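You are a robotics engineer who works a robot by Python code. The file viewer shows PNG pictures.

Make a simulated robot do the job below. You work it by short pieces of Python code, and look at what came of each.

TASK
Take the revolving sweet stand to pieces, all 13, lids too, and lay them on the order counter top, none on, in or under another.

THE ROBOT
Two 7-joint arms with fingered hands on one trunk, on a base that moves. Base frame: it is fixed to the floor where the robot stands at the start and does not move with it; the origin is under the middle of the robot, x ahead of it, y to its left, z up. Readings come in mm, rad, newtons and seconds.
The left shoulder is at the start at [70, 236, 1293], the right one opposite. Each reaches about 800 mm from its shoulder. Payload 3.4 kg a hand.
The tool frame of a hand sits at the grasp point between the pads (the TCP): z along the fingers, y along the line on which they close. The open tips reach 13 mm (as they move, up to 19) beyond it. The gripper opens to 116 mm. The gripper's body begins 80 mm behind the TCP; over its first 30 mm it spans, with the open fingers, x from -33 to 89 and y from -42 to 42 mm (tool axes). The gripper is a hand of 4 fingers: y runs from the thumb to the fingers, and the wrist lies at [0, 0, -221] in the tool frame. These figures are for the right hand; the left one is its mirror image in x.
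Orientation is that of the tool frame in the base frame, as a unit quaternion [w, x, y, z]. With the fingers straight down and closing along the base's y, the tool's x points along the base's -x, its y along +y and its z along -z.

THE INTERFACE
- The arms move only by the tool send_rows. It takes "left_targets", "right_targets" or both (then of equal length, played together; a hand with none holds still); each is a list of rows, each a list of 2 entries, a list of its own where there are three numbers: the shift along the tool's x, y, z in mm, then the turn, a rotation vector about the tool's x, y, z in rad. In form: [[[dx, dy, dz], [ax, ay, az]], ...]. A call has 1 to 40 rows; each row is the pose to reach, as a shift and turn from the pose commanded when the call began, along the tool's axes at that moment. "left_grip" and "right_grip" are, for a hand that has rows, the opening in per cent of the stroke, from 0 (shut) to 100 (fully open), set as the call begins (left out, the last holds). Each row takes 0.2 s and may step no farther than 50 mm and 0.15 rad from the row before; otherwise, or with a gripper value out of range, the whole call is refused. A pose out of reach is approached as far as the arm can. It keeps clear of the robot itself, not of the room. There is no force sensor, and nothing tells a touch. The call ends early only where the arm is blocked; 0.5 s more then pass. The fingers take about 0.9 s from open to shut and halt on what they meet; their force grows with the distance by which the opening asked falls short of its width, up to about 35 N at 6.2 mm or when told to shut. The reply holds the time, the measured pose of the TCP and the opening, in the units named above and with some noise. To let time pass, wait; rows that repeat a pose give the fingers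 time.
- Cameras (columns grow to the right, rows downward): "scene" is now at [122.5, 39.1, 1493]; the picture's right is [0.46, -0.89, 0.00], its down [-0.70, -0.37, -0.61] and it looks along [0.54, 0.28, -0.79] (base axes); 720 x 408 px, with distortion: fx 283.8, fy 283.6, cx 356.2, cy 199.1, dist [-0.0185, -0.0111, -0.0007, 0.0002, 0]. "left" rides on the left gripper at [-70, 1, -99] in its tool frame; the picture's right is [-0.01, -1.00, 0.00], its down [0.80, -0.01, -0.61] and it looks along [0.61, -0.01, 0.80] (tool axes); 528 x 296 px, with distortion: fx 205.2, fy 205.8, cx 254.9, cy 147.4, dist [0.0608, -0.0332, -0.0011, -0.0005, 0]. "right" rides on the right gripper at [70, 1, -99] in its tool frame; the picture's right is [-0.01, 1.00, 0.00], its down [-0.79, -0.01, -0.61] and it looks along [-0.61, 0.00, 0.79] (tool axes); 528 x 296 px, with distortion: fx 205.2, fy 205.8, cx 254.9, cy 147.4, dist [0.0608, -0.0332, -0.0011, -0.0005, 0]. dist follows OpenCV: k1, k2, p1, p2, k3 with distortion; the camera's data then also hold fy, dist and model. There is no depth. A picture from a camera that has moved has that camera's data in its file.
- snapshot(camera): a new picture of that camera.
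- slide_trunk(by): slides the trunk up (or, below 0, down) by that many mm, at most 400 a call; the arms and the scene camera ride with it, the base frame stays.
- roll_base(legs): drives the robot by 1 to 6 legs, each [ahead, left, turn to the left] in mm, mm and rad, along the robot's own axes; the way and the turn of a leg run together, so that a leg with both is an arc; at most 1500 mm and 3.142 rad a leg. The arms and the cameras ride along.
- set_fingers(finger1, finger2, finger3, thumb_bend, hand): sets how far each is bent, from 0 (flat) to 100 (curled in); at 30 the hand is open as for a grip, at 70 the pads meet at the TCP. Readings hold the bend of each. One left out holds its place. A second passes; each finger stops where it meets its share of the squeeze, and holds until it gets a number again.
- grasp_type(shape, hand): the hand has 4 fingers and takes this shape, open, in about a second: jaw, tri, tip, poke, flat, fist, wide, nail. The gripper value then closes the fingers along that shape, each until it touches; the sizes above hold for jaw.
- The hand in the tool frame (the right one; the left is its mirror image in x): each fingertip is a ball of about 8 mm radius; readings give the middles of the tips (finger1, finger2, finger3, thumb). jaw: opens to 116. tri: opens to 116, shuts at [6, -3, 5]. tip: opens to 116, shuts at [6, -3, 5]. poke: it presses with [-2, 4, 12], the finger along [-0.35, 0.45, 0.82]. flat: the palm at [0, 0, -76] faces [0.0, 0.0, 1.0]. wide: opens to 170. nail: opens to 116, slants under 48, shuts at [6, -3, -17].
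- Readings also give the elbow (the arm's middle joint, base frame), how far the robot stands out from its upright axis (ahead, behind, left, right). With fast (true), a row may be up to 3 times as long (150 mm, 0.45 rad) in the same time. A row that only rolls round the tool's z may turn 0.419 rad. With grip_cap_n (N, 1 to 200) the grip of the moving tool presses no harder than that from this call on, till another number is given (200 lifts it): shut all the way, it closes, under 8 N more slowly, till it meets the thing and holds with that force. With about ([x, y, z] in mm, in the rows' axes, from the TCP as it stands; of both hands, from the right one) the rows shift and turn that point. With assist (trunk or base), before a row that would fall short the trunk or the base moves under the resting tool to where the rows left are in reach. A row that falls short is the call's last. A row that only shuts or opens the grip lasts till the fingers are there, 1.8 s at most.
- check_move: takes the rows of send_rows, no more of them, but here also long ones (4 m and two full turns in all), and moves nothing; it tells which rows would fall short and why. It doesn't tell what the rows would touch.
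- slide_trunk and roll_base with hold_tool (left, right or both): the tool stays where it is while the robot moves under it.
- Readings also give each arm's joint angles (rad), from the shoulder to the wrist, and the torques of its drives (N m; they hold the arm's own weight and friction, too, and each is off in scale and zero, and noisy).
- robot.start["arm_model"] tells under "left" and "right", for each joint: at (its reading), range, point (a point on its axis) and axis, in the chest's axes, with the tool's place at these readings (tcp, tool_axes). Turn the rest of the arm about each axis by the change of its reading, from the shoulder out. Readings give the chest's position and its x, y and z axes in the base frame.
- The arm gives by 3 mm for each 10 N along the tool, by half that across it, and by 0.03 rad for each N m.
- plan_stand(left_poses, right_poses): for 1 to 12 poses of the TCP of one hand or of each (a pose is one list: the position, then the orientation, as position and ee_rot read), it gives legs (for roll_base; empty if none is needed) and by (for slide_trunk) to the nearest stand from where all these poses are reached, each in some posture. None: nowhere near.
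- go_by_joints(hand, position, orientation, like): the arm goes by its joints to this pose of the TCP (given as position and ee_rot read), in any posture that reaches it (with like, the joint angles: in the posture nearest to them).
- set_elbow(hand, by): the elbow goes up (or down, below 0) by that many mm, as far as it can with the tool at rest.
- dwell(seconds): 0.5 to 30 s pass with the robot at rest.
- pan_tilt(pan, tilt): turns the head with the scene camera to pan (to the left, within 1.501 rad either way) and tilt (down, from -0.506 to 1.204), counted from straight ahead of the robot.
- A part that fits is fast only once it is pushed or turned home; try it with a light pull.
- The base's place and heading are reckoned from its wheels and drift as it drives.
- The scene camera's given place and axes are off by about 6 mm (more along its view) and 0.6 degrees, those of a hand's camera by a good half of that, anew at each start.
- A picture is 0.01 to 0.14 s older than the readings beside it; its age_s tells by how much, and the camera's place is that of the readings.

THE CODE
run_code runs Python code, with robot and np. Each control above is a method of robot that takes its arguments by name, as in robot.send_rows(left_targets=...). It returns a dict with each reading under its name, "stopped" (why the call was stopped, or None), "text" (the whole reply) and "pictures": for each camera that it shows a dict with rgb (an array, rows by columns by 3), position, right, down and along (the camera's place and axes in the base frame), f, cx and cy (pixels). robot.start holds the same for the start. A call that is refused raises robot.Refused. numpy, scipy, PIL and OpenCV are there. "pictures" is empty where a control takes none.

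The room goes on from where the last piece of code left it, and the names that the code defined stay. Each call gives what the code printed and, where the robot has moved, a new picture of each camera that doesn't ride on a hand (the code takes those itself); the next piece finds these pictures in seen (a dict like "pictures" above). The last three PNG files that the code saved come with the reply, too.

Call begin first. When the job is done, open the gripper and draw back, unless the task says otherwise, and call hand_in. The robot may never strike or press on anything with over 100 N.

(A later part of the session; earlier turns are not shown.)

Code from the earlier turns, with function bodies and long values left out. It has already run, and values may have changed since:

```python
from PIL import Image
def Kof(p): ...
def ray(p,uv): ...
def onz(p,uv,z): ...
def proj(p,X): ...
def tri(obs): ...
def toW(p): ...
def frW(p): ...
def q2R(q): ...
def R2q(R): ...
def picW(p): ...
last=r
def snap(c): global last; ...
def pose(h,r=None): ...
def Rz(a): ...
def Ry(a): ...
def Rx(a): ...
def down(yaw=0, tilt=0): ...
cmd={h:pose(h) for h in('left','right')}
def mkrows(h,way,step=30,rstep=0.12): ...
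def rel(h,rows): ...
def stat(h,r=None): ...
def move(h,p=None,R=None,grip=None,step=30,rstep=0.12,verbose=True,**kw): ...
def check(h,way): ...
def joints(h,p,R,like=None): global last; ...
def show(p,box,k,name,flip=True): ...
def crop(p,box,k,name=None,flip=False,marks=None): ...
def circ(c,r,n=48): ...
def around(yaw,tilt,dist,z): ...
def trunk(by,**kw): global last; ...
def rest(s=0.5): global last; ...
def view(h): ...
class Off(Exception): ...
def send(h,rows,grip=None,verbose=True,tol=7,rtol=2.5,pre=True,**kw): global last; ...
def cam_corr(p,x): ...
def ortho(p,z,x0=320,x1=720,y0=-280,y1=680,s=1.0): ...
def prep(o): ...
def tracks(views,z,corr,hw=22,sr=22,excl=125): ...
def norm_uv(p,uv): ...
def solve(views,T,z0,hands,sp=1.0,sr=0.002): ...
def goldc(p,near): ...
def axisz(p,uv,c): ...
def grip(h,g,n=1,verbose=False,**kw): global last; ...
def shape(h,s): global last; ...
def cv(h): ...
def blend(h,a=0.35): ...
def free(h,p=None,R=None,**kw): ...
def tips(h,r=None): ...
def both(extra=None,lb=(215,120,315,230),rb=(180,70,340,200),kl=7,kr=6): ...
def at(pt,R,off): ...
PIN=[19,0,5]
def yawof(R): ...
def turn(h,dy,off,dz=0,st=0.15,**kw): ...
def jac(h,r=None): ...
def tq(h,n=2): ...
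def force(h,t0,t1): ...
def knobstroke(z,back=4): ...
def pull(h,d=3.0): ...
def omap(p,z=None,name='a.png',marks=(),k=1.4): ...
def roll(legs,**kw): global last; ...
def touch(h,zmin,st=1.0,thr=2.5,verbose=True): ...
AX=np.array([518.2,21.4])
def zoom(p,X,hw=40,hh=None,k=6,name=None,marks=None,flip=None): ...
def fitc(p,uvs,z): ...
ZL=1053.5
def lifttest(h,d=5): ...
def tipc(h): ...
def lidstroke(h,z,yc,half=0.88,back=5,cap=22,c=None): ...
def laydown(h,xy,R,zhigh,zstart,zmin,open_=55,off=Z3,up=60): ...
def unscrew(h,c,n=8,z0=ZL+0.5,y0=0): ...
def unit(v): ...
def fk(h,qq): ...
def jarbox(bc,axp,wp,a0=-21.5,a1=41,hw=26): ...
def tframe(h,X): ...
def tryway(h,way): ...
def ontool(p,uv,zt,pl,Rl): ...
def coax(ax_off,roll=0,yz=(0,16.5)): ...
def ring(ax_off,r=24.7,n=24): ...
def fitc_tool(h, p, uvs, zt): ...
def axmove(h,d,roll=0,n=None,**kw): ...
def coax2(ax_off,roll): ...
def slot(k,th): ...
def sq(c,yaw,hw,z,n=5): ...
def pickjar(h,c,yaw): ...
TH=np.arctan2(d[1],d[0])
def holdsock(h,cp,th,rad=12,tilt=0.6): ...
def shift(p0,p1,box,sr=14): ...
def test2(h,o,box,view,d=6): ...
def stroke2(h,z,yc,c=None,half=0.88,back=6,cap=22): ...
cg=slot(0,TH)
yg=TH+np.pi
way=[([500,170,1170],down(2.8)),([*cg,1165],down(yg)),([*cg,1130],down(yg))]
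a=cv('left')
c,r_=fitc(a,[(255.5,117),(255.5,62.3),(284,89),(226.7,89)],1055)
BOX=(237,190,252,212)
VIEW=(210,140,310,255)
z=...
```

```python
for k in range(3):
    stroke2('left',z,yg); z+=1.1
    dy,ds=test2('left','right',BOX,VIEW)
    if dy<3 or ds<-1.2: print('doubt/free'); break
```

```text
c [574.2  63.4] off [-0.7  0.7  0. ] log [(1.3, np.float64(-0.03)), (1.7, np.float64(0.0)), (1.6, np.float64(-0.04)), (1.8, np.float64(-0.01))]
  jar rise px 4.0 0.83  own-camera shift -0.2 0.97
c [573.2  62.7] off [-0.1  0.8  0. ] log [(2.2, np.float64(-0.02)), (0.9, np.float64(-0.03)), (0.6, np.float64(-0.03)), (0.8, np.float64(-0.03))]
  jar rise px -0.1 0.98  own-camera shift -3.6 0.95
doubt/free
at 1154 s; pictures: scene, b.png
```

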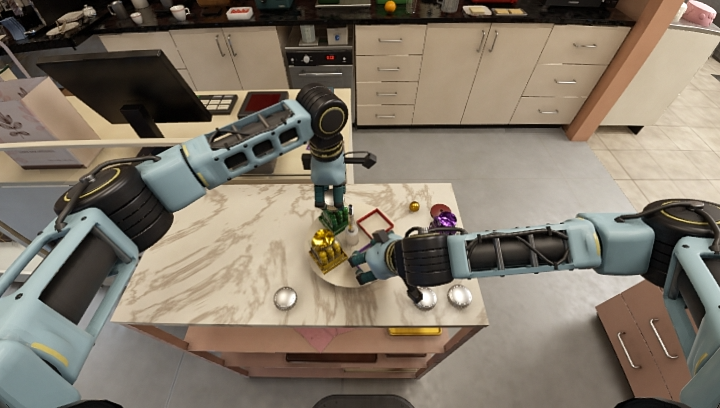

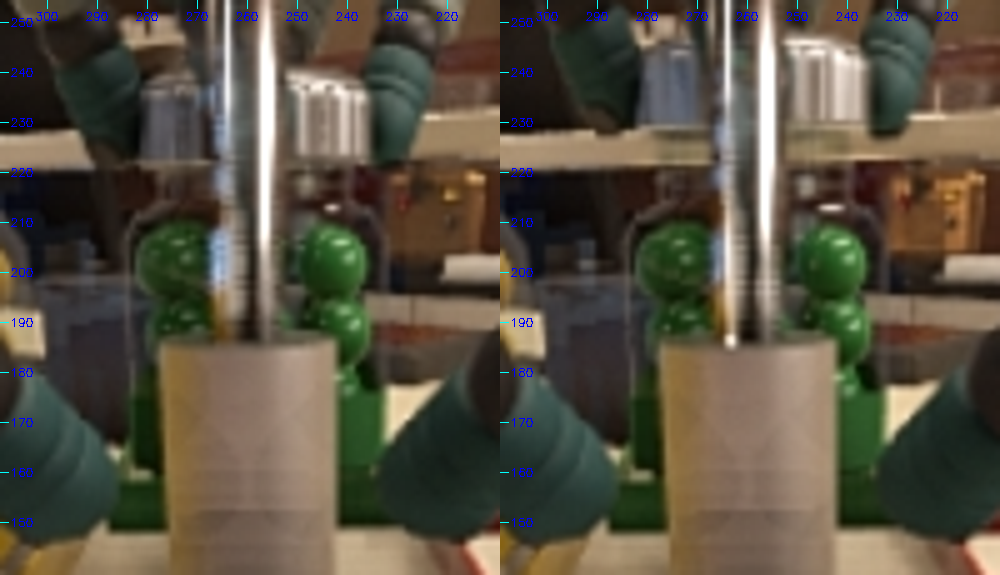

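```python
move('left',cmd['left'][0]+[0,0,14],step=3); rest()
crop(cv('right'),VIEW,5,'a.png',flip=True)
free('left',cmd['left'][0]+[0,0,60],step=12)
send('left',mkrows('left',[([540,180,1145],down(3.6)),([398,245,1130],down(1.57))],step=22,rstep=0.11)); blend('left')
print(last['left_fingertips'],last['right_fingertips'])
laydown('left',[398,245],down(1.57),1100,940,929)
free('left',cmd['left'][0]+[0,0,160])
```

```text
left p [ 573.1   60.6 1078. ] err [ 0.9 -1.4 -2.4] roterr(deg) [-0.1 -0.1  0. ] open 29.7 bend [60.0, 61.0, 61.0, 60.0] stop None
left p [ 570.3   62.8 1138.6] err [-2.   0.7 -1.8] roterr(deg) [-0.1 -0.1  0. ] open 28.9 bend [61.0, 61.0, 61.0, 61.0] stop None
left p [ 399.1  245.6 1128.4] err [ 1.1  0.6 -1.6] roterr(deg) [-0.2 -0.1  0.1] open 29.4 bend [61.0, 61.0, 61.0, 60.0] stop None
[[-18.9, 21.6, 3.7], [18.9, 21.3, 3.8], [19.1, -21.2, 4.6], [-18.6, -21.6, 3.8]] [[19.7, 37.3, 5.8], [-19.4, 27.4, 3.8], [-19.1, -28.1, 3.9], [19.0, -37.1, 4.0]]
[(938.8, 938.0, -0.2), (937.8, 937.1, -0.1), (936.8, 937.2, -0.3), (935.8, 936.0, 0.0), (934.8, 934.7, 0.1), (933.8, 933.6, -0.2), (932.8, 932.7, -2.5), (931.8, 932.7, -4.7)]
left p [396.5 244.5 994.2] err [-1.8  0.2 -0.7] roterr(deg) [-0.3  0.   0.4] open 63.8 bend [48.0, 48.0, 48.0, 47.0] stop None
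left p [ 399.4  242.8 1156. ] err [ 1.8 -1.5  1.4] roterr(deg) [-0.4 -0.   0.2] open 63.9 bend [48.0, 48.0, 48.0, 47.0] stop None
at 1193 s; pictures: scene, a.png, b.png
```

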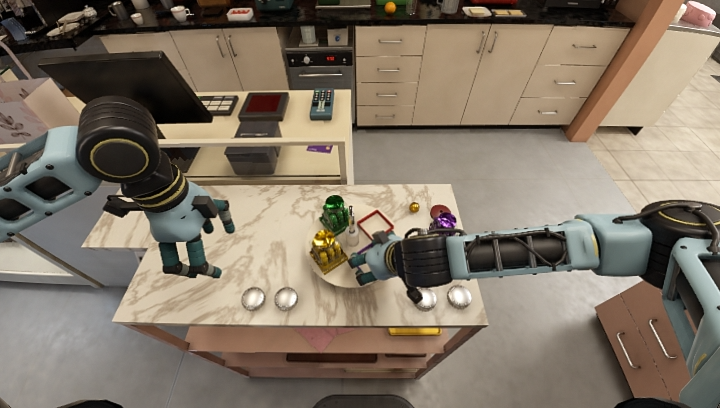

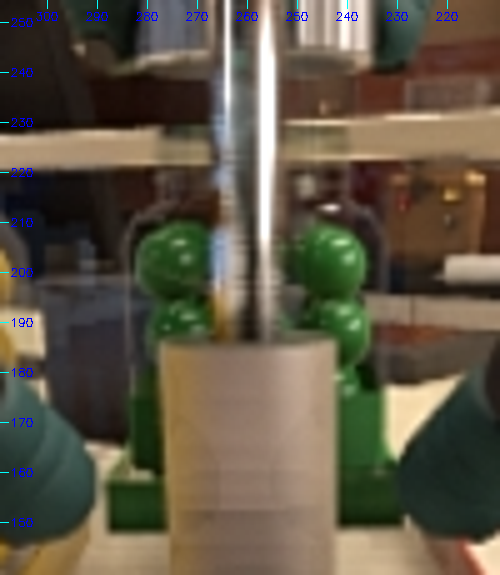

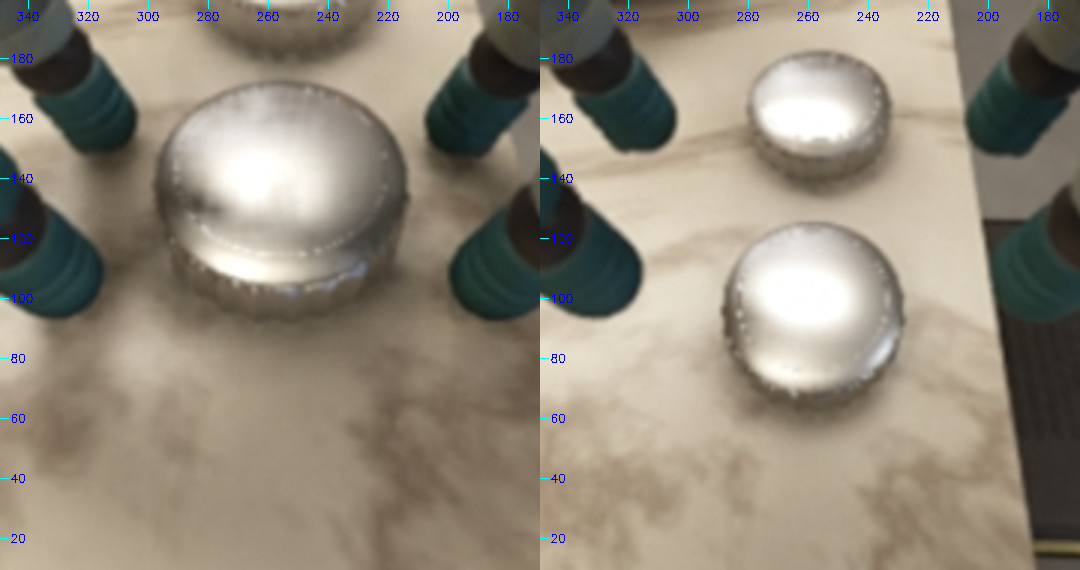

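```python
def orbit(h,da,st=0.05):
    p0,R0=cmd[h]; A=np.array([*AX,0]); n=int(np.ceil(abs(da)/st))
    return send(h,[(A+Rz(da*i/n)@(p0-A),Rz(da*i/n)@R0) for i in range(1,n+1)])
orbit('right',0.5); rest(); TH=TH+0.5
grip('right',72); rest()
move('right',cmd['right'][0]+[0,0,30],step=8)
u_=np.array([np.cos(TH),np.sin(TH),0])
free('right',cmd['right'][0]-u_*70+[0,0,70],step=15)
grip('right',100); rest(); b=cv('right')
zoom(b,[*AX,1000],90,75,5,'a.png',marks=np.vstack([sq(slot(2,TH),TH,32,984.5),circ([*slot(1,TH),1054],21,24),circ([*slot(0,TH),1054],21,24)]));
cg=slot(0,TH)
send('left',mkrows('left',[([500,170,1170],down(1.4)),([*cg,1165],down(TH)),([*cg,1128],down(TH))]),grip=62); blend('left')
rest(); a=cv('left'); print(last['left_joint angles'])
zoom(a,[*cg,1030],60,60,7,'b.png',marks=circ([*cg,1054],21,24));
```

```text
right p [492.  -37.7 997.4] err [2.1 0.2 0. ] roterr(deg) [-0.1 -0.1 -0. ] open 54.0 bend [48.0, 55.0, 55.0, 50.0] stop None
right p [ 492.8  -40.7 1026.8] err [ 2.9 -2.8 -0.6] roterr(deg) [ 0.   0.  -0.1] open 83.8 bend [41.0, 41.0, 41.0, 41.0] stop None
right p [ 460.2 -104.2 1097.5] err [-0.3 -2.8  0.1] roterr(deg) [ 0.1 -0.1 -0.1] open 83.8 bend [41.0, 41.0, 41.0, 41.0] stop None
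left p [ 548.    81.3 1129.3] err [ 1.5 -1.4  1.3] roterr(deg) [ 0.2 -0.  -0.2] open 72.1 bend [45.0, 45.0, 45.0, 44.0] stop None
[1.384, 0.468, -1.349, 1.567, 1.398, -1.705, -2.506]
at 1207 s; pictures: scene, a.png, b.png
```

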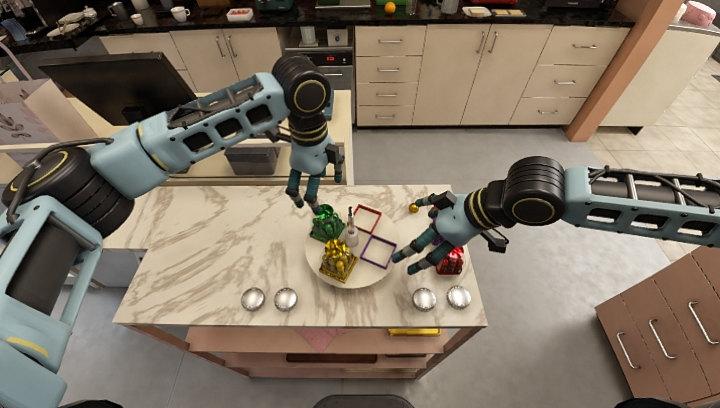

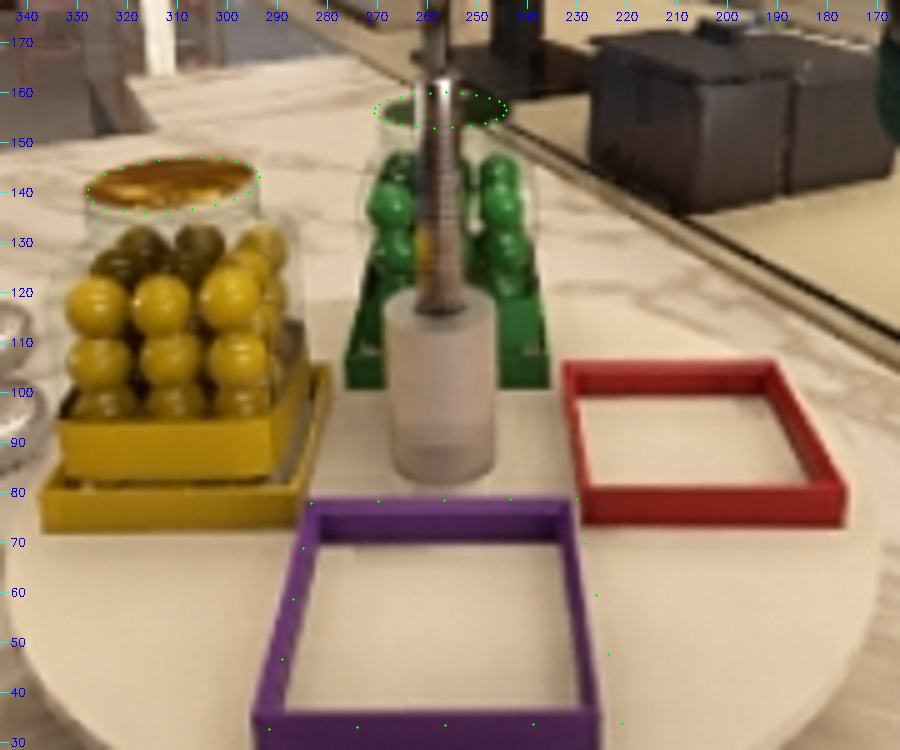

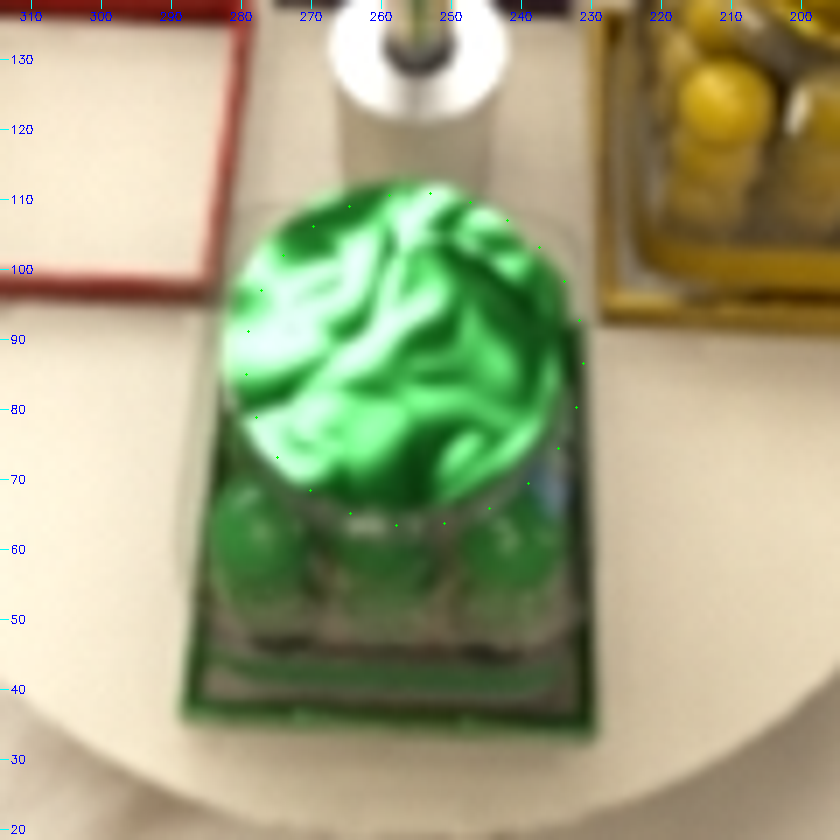

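```python
c,r_=fitc(a,[(258.3,112.8),(258.3,65.5),(282.8,89),(233.8,89)],1054); print(c,r_)
e1,e2=onz(a,(277,43.2),1000),onz(a,(240,41.2),1000); d=e2-e1; yj=np.arctan2(d[1],d[0])-np.pi/2; print(yj,TH)
yj=TH+np.clip((yj-TH+np.pi/2)%np.pi-np.pi/2,-0.1,0.1); print(yj)
pickjar('left',c,yj)
free('left',cmd['left'][0]+[0,0,80],step=15)
send('left',mkrows('left',[([590,160,1130],down(1.8)),([625,205,1125],down(np.pi))],step=22,rstep=0.09)); blend('left')
laydown('left',[625,205],down(np.pi),1080,982,968,open_=64,up=70)
free('left',cmd['left'][0]+[0,0,110])
cy=slot(1,TH-0.035); yy=TH-0.035+np.pi/2
send('left',mkrows('left',[([*cy,1165],down(yy)),([*cy,1128],down(yy))]),grip=62); blend('left')
rest(); a=cv('left'); zoom(a,[*cy,1030],60,60,7,'c.png',marks=circ([*cy,1054],21,24));
```

```text
[548.2  79.9] 21.296091109186573
1.0968729200914362 1.1378774778587015
1.0968729200914362
[[-18.6, 33.9, 5.3], [19.5, 33.1, 4.3], [19.0, -33.5, 4.9], [-18.4, -32.0, 4.0]]
lift [ 0.1 -0.4  2. ]
lift [ 0.2 -0.3  2.1]
left p [ 548.7   78.5 1123.5] err [ 0.5 -1.4 -0.5] roterr(deg) [0.3 0.2 0.2] open 49.5 bend [52.0, 53.0, 53.0, 53.0] stop None
left p [ 623.3  207.2 1123. ] err [-1.7  2.2 -2. ] roterr(deg) [-0.2 -0.1 -0.1] open 49.5 bend [52.0, 53.0, 53.0, 53.0] stop None
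[(980.6, 980.9, -0.2), (979.6, 980.0, -0.2), (978.6, 980.0, -0.2), (977.6, 976.1, -0.2), (976.6, 976.1, -0.3), (975.6, 975.5, -0.3), (974.6, 975.9, -1.9), (973.6, 975.5, -4.1)]
left p [ 624.3  204.1 1047.5] err [-0.3 -1.   0.8] roterr(deg) [ 0.4 -0.1 -0.1] open 74.3 bend [45.0, 45.0, 45.0, 44.0] stop None
left p [ 625.6  206.1 1156.3] err [ 1.1  1.3 -0.7] roterr(deg) [ 0.2 -0.1 -0.2] open 74.3 bend [45.0, 45.0, 45.0, 44.0] stop None
left p [ 456.9   47.7 1129.1] err [-1.1 -4.2  1.1] roterr(deg) [-0.1  0.  -0.2] open 72.5 bend [45.0, 46.0, 45.0, 45.0] stop None
at 1250 s; pictures: scene, a.png, b.png, c.png
```

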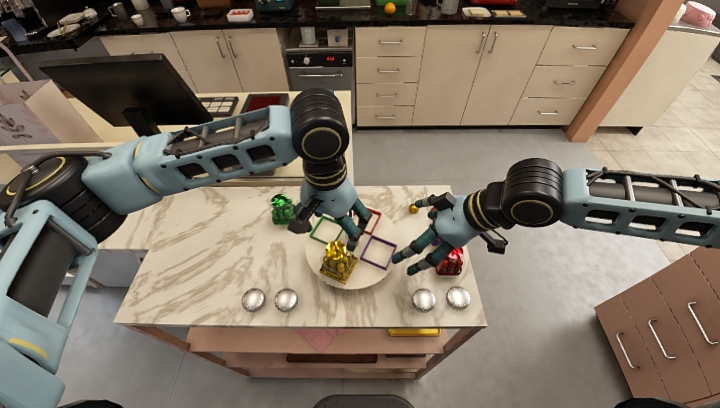

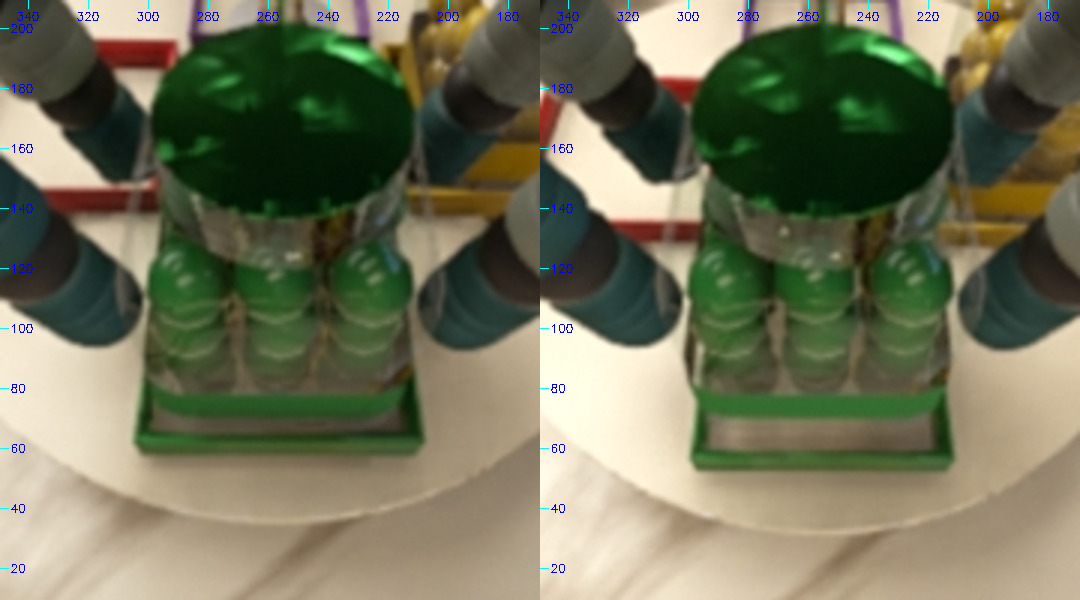

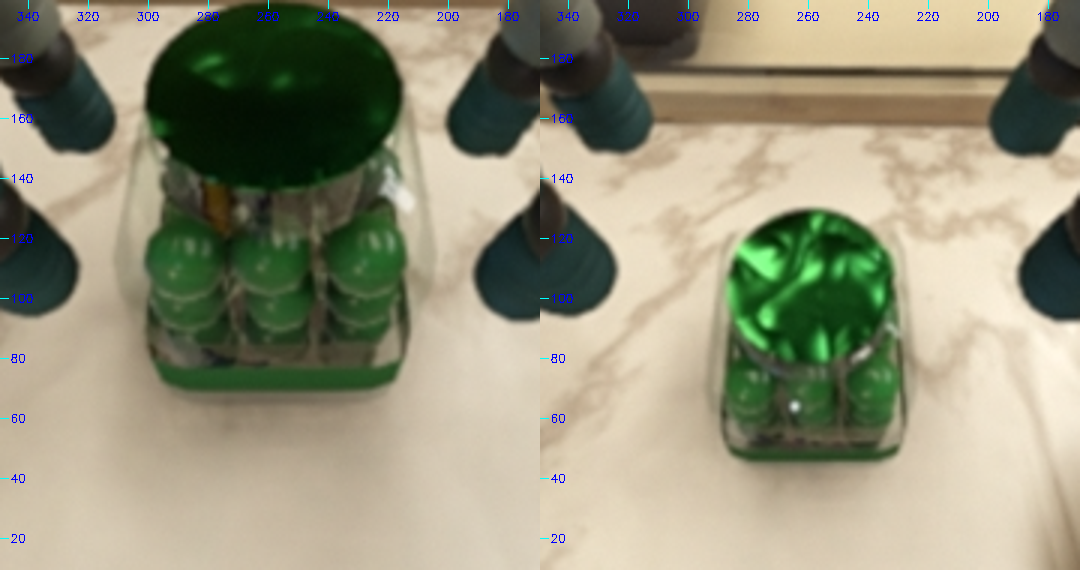

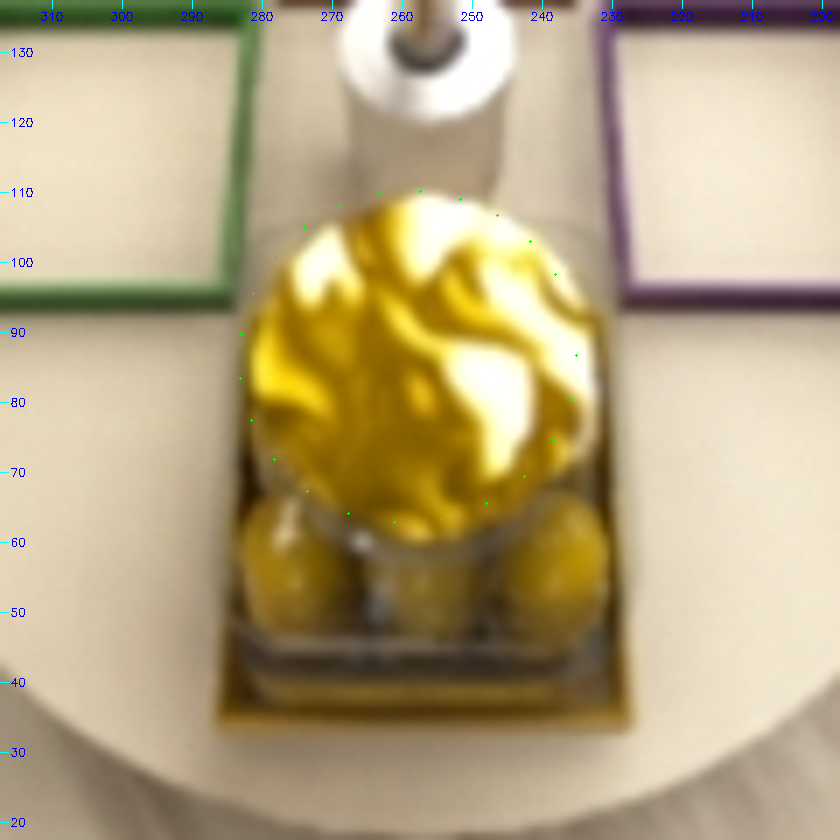

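```python
c,r_=fitc(a,[(256.7,109.7),(256.7,60.5),(281.5,84),(232,84)],1054); print(c,r_)
pickjar('left',c,yy)
free('left',cmd['left'][0]+[0,0,80],step=15)
send('left',mkrows('left',[([470,130,1130],down(2.9)),([545,205,1125],down(np.pi))],step=22,rstep=0.09)); blend('left')
laydown('left',[545,205],down(np.pi),1080,981,968,open_=64,up=70)
free('left',cmd['left'][0]+[0,0,120])
free('left',[450,200,1180],down(2.4))
rest(); b=cv('right'); zoom(b,[*AX,1030],70,70,7,'c.png');
```

```text
[456.1  50.4] 21.573517674077326
[[-19.7, 34.1, 3.9], [18.7, 32.9, 5.3], [18.7, -33.2, 5.2], [-19.2, -32.7, 4.1]]
lift [ 0.  -0.3  1.3]
lift [ 0.1 -0.1  1.1]
left p [ 456.7   53.7 1125.1] err [0.7 3.3 1.1] roterr(deg) [-0.1  0.  -0.1] open 49.7 bend [52.0, 53.0, 53.0, 53.0] stop None
left p [ 544.1  205.9 1125.1] err [-0.9  0.9  0.1] roterr(deg) [0.1 0.1 0.2] open 49.6 bend [52.0, 53.0, 53.0, 53.0] stop None
[(980.0, 979.7, 0.0), (979.0, 979.2, -0.5), (978.0, 979.1, -0.0), (977.0, 978.5, -0.1), (976.0, 978.4, -0.9), (975.0, 975.8, -4.6)]
left p [ 542.9  204.2 1050. ] err [-2.3 -0.6  1.9] roterr(deg) [ 0.1 -0.1  0. ] open 74.5 bend [45.0, 45.0, 45.0, 44.0] stop None
left p [ 544.6  203.5 1169.8] err [ 0.2 -1.1  1. ] roterr(deg) [0.1 0.  0. ] open 74.5 bend [45.0, 45.0, 45.0, 44.0] stop None
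left p [ 451.4  202.1 1180. ] err [1.4 2.1 0. ] roterr(deg) [-0.1  0.2 -0. ] open 74.5 bend [45.0, 45.0, 45.0, 44.0] stop None
at 1289 s; pictures: scene, a.png, b.png, c.png
```

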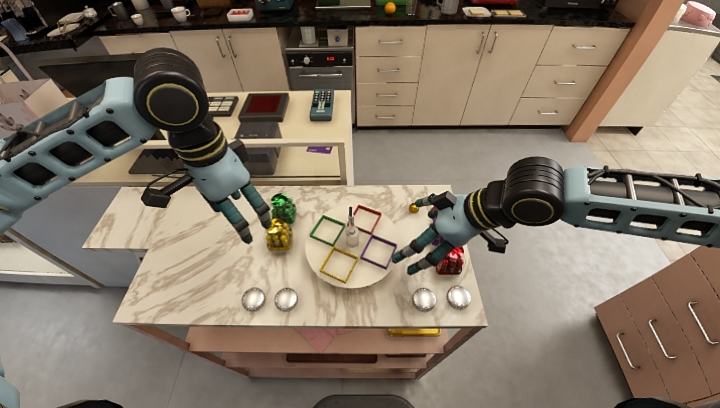

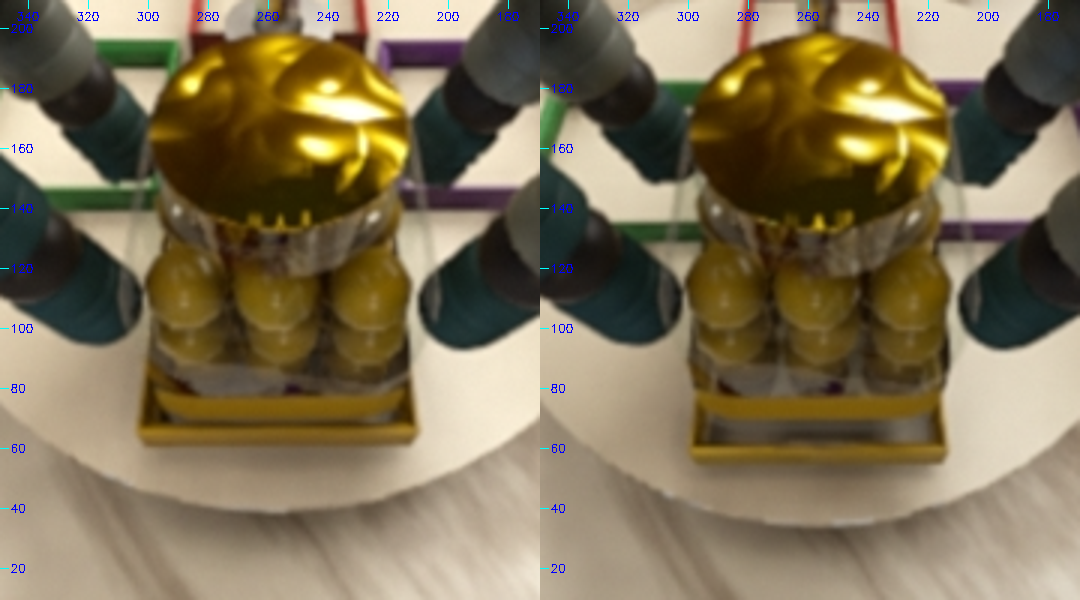

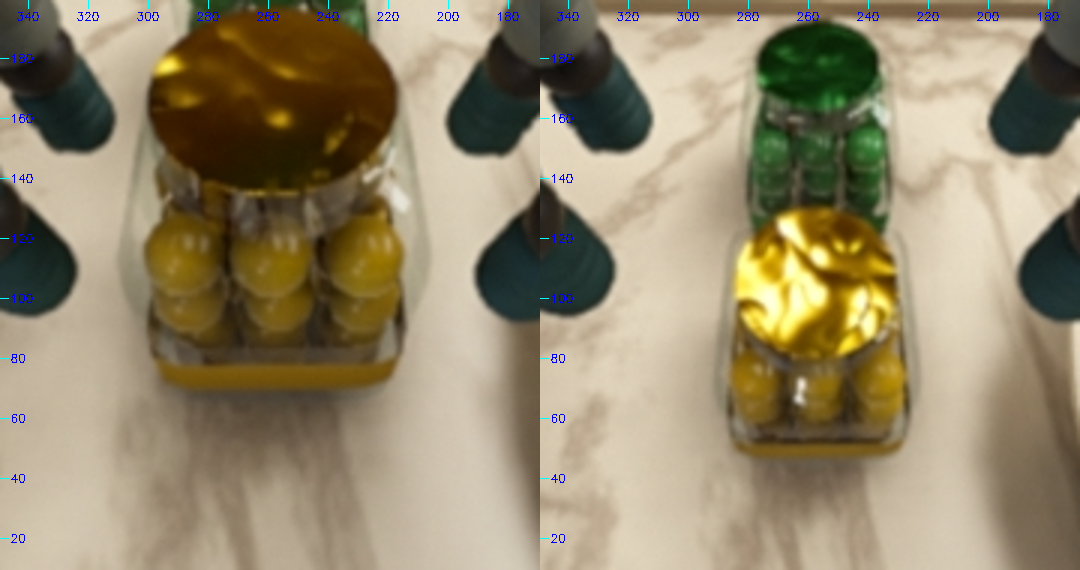

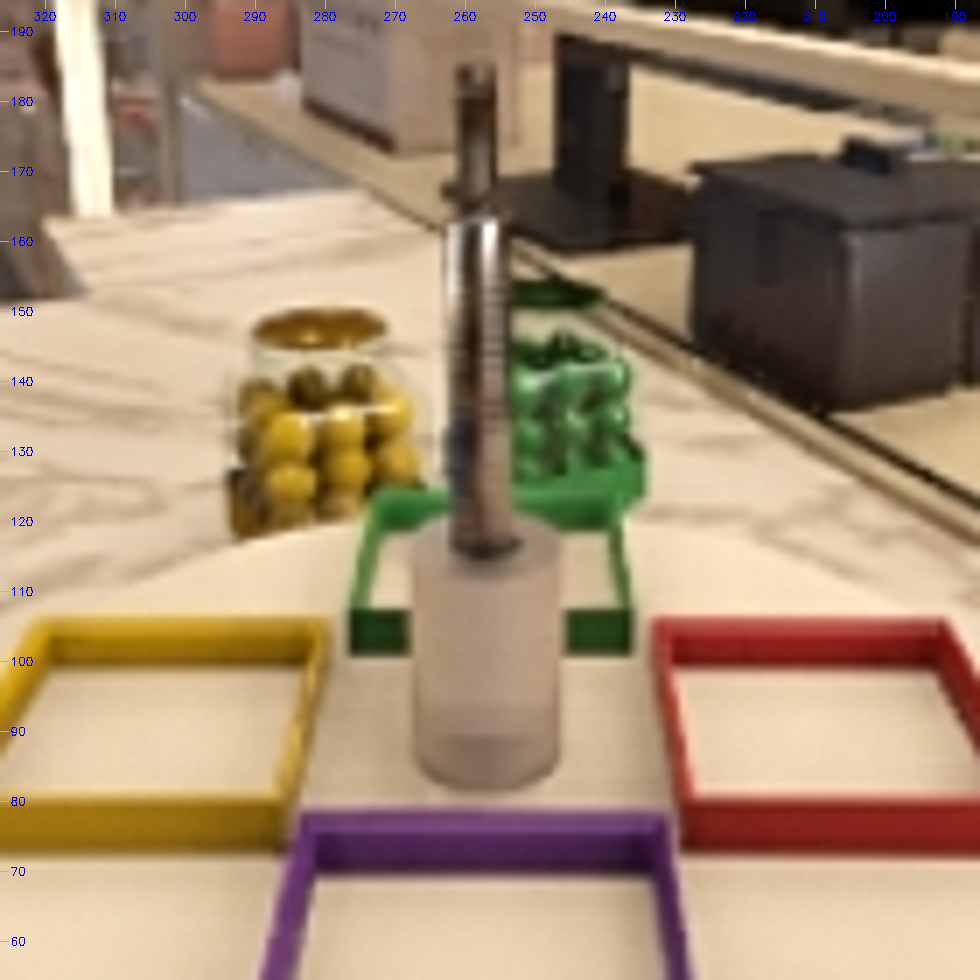

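```python
free('right',[450,-140,1085],down(1.1,0.7))
Rs=down(2.6,-0.42)
print(tryway('left',[(at([*AX,1130],Rs,PIN),Rs),(at([*AX,1011],Rs,PIN),Rs),(at([*AX,1170],Rs,PIN),Rs),(at([480,410,1170],down(3.0,-0.42),PIN),down(3.0,-0.42)),(at([480,410,960],down(3.0,-0.42),PIN),down(3.0,-0.42))]))
free('left',at([*AX,1140],Rs,PIN),Rs,grip=45)
free('left',at([*AX,1070],Rs,PIN),Rs,step=12)
rest(); a=cv('left'); b=cv('right')
mk=np.vstack([circ([*AX,1021],15,16),circ([*AX,972],15,16),[[*AX,1107]],tips('left')])
zoom(a,[*AX,1040],70,80,6,'a.png',marks=mk); zoom(b,[*AX,1050],70,70,6,'b.png',marks=mk);
```

```text
right p [ 450.4 -139.8 1084.1] err [ 0.4  0.2 -0.9] roterr(deg) [ 0.3 -0.3  0.2] open 115.9 bend [30.0, 30.0, 30.0, 30.0] stop None
every row is in reach
left p [ 503.3   28.8 1136.3] err [ 1.8 -2.6 -0.5] roterr(deg) [0.1 0.1 0.1] open 51.4 bend [52.0, 52.0, 52.0, 52.0] stop None
left p [ 501.4   32.1 1068.1] err [-0.2  0.7  1.3] roterr(deg) [-0.1  0.2 -0.1] open 51.4 bend [52.0, 52.0, 52.0, 52.0] stop None
at 1295 s; pictures: scene, a.png, b.png
```

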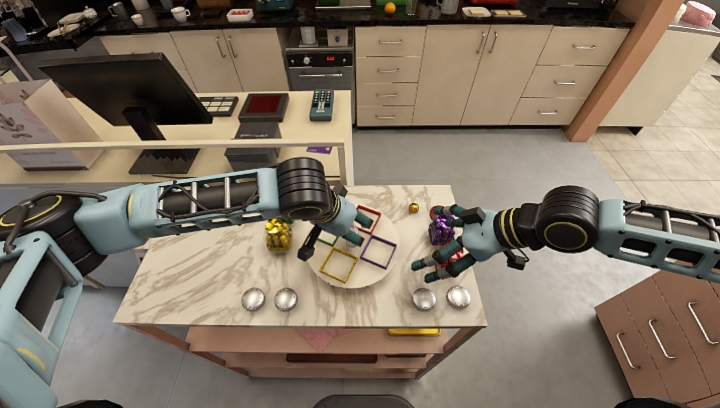

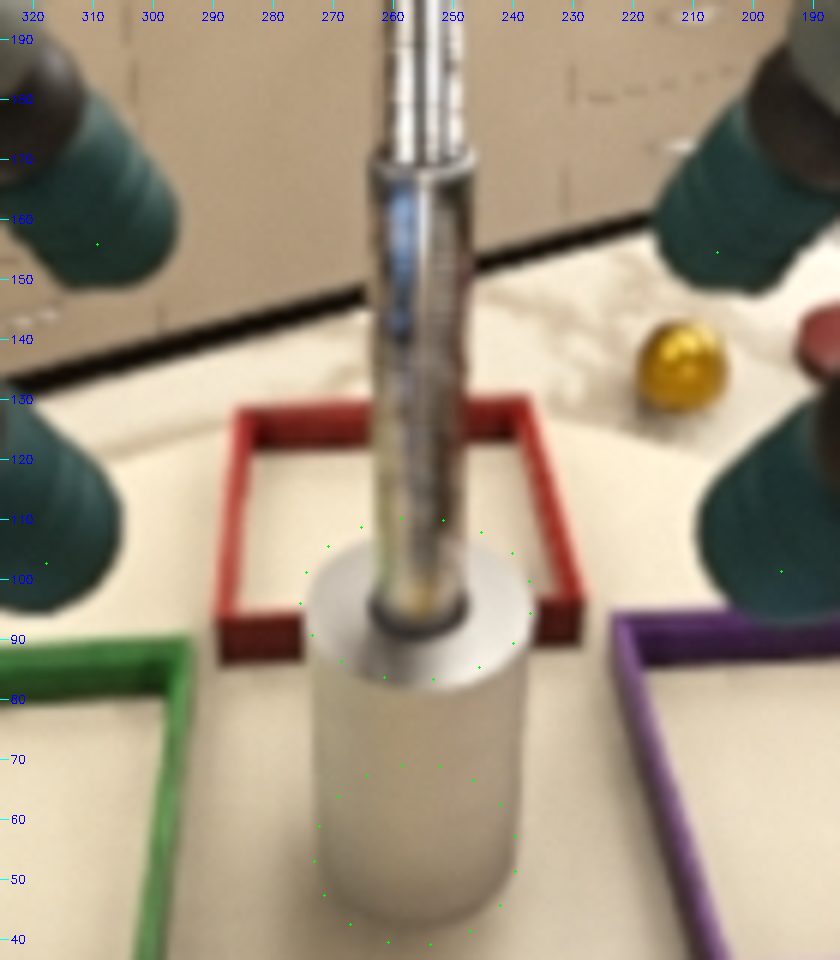

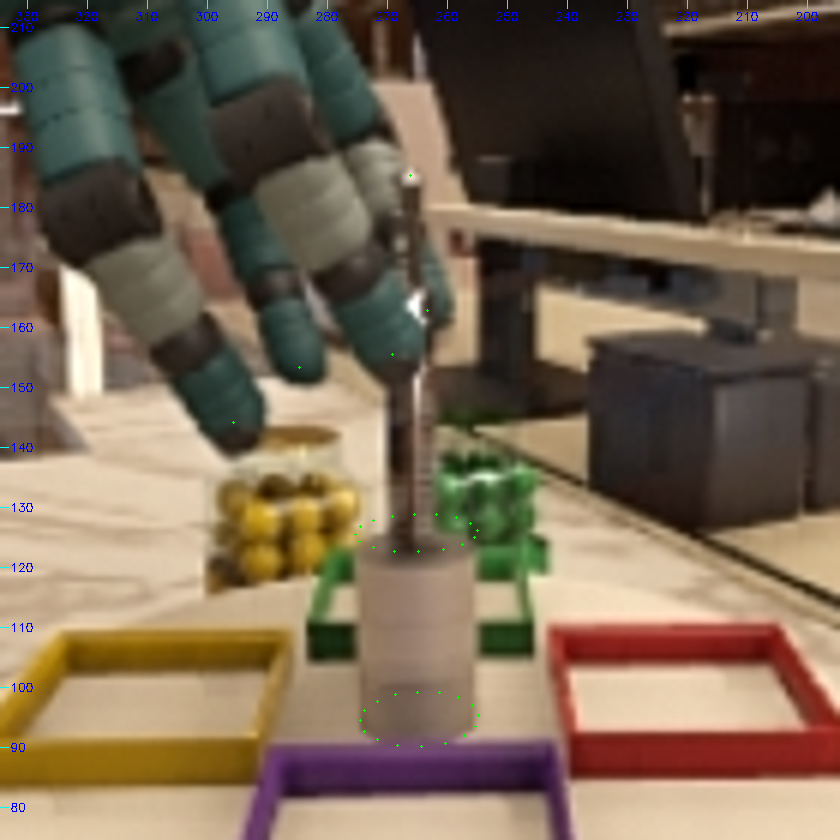

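```python
Rs=down(2.6,-0.36)
free('left',at([*AX,1045],Rs,PIN),Rs,step=10); t0=tq('left')
for z in(1025,1013,1007.5):
    move('left',at([*AX,z],Rs,PIN),Rs,step=4,verbose=False); F=force('left',t0,tq('left',1)); print(z,F,tframe('left',[*AX,z]))
    if np.linalg.norm(F)>3.5: raise Off('load')
t0=tq('left'); grip('left',0,grip_cap_n=20); t1=tq('left'); print(last['left_fingertips'],force('left',t0,t1))
b0=cv('right'); a0=cv('left')
for d in(4,5):
    move('left',cmd['left'][0]+[0,0,d],step=1.5,verbose=False); print(force('left',t0,tq('left')),pose('left')[0])
b=cv('right'); a=cv('left')
Image.fromarray(np.hstack([zoom(x,[*AX,1000],75,70,4) for x in(b0,b)])).save('b.png')
Image.fromarray(np.hstack([crop(x,(180,60,340,220),4,flip=True) for x in(a0,a)])).save('a.png')
```

```text
left p [ 499.4   29.7 1042.6] err [-2.  -1.7 -0.4] roterr(deg) [ 0.2 -0.2 -0.1] open 51.4 bend [52.0, 52.0, 52.0, 52.0] stop None
1025 [-0.2 -0.1  0.1] [19.3  0.8  3.3]
1013 [-0.4 -0.1  0.2] [20.   1.5  3.1]
1007.5 [-0.4  0.1 -1.5] [19.2  2.1  3. ]
[[-19.2, 6.8, 4.1], [18.9, 20.5, 3.6], [18.9, -17.8, 3.3], [-18.6, -2.5, 3.9]] [ 0.4 -0.2  0.8]
[ 0.7 -0.3  4.8] [ 502.    33.7 1006.4]
[ 0.7 -0.3  4.9] [ 502.5   32.7 1012.2]
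at 1310 s; pictures: scene, b.png, a.png
```

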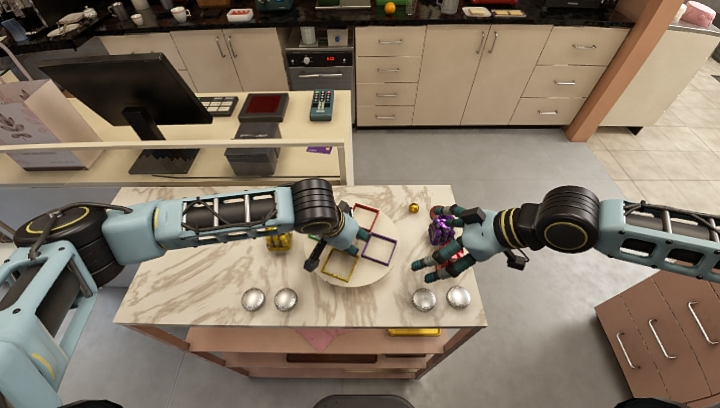

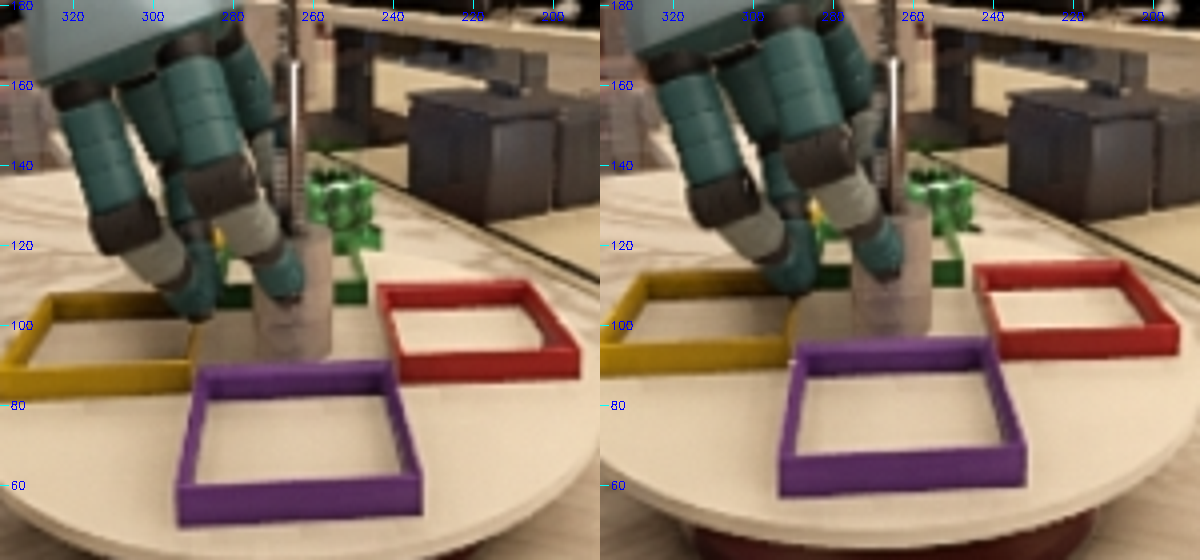

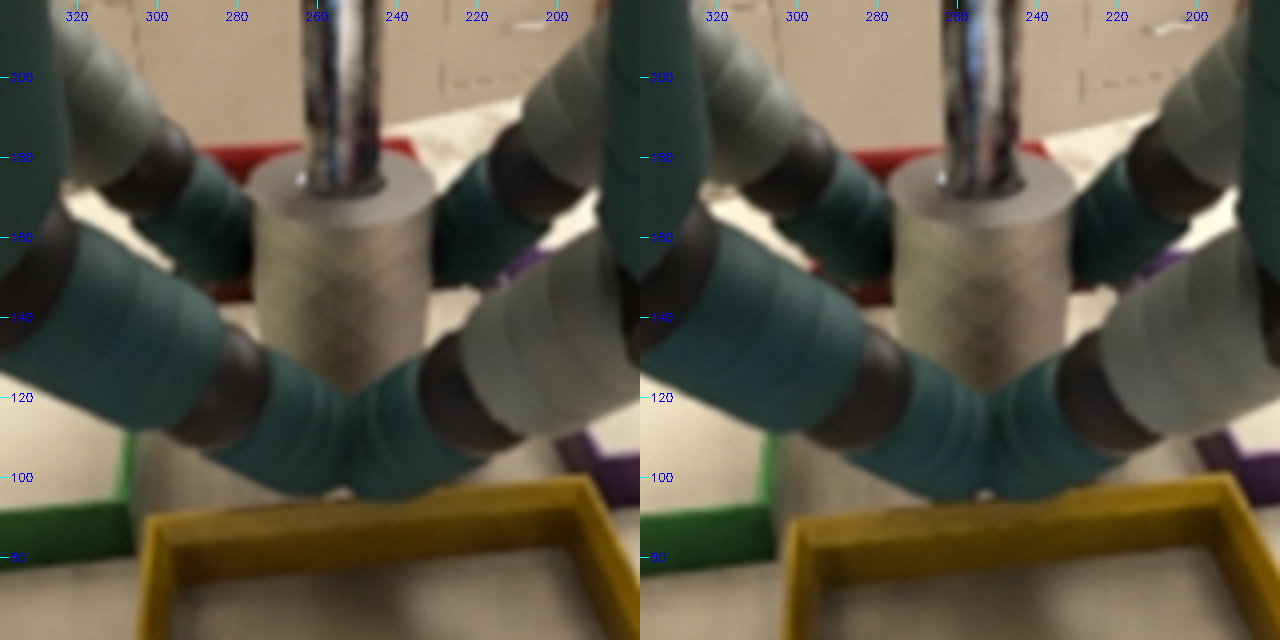

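```python
grip('left',0,grip_cap_n=26)
ims=[]
for d in(15,20,25,25,25):
    move('left',cmd['left'][0]+[0,0,d],step=5,verbose=False); F=force('left',t0,tq('left',1)); print(pose('left')[0],F,[t[1] for t in last['left_fingertips']])
    if np.linalg.norm(F)>10: raise Off('load')
    ims.append(zoom(cv('right'),[*AX,1030],90,80,3))
Image.fromarray(np.hstack([ims[1],ims[4]])).save('b.png')
b=cv('right'); zoom(b,[*AX,960],70,50,7,'c.png')
a=cv('left'); crop(a,(180,60,340,220),4,'a.png',flip=True);
```

```text
[ 502.5   31.5 1026.9] [ 0.7 -1.1  5.2] [6.8, 20.5, -17.8, -2.0]
[ 502.1   32.8 1047.2] [0.8 0.1 4.9] [6.8, 20.5, -17.8, -2.0]
[ 503.5   33.3 1071.7] [1.4 0.2 5.1] [6.8, 20.5, -17.8, -2.0]
[ 502.6   32.9 1097.5] [ 1.3 -0.3  4.6] [6.8, 20.5, -17.8, -2.0]
[ 503.2   31.5 1124.1] [ 1.3 -0.2  4.7] [6.8, 20.5, -17.8, -2.0]
at 1321 s; pictures: scene, b.png, c.png, a.png
```

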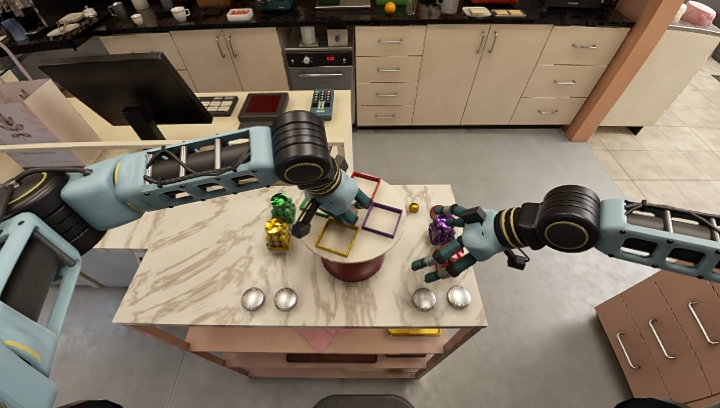

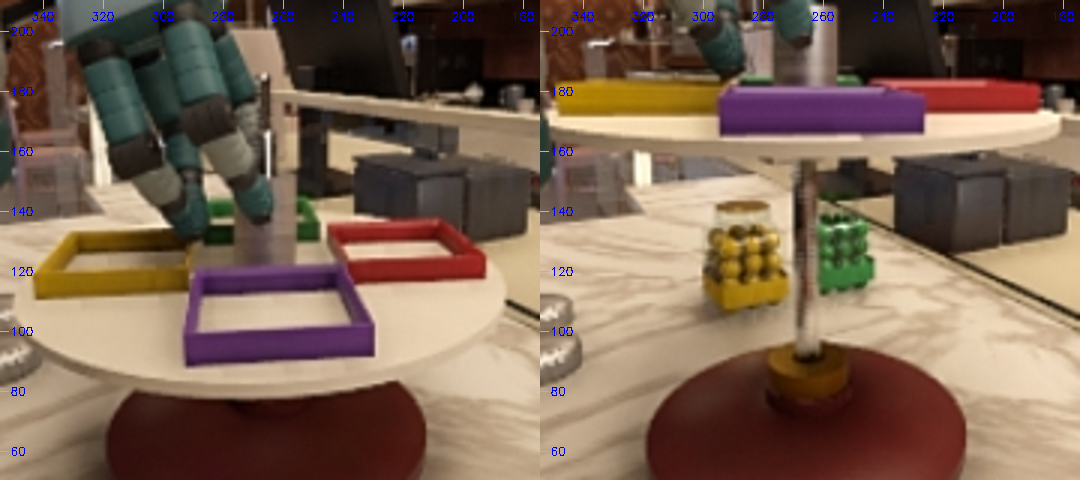

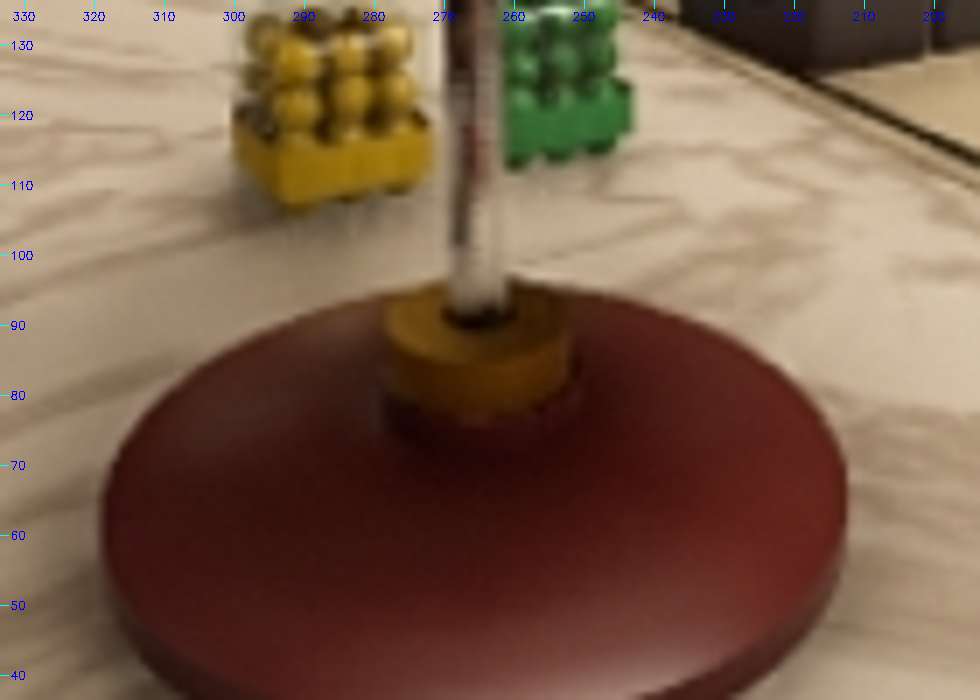

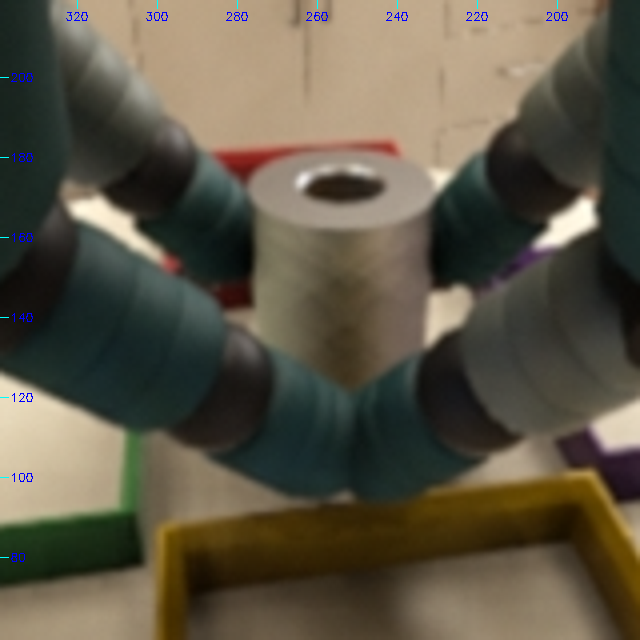

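```python
for d in(22,25):
    move('left',cmd['left'][0]+[0,0,d],step=4,verbose=False); F=force('left',t0,tq('left',1)); print(pose('left')[0],F,[t[1] for t in last['left_fingertips']])
b=cv('right'); zoom(b,[*AX,1110],110,60,5,'b.png')
a=cv('left'); crop(a,(180,60,340,220),4,'a.png',flip=True)
Rt=down(2.9,-0.36); TP=np.array([485,410])
print(tryway('left',[(at([*TP,1175],Rt,PIN),Rt),(at([*TP,958],Rt,PIN),Rt)]))
```

```text
[ 504.2   31.3 1145.5] [ 1.4 -0.2  4.7] [6.8, 20.5, -17.8, -2.0]
[ 502.7   32.7 1169.4] [ 1.6 -0.2  4.8] [6.8, 20.5, -17.8, -2.0]
every row is in reach
at 1328 s; pictures: scene, b.png, a.png
```

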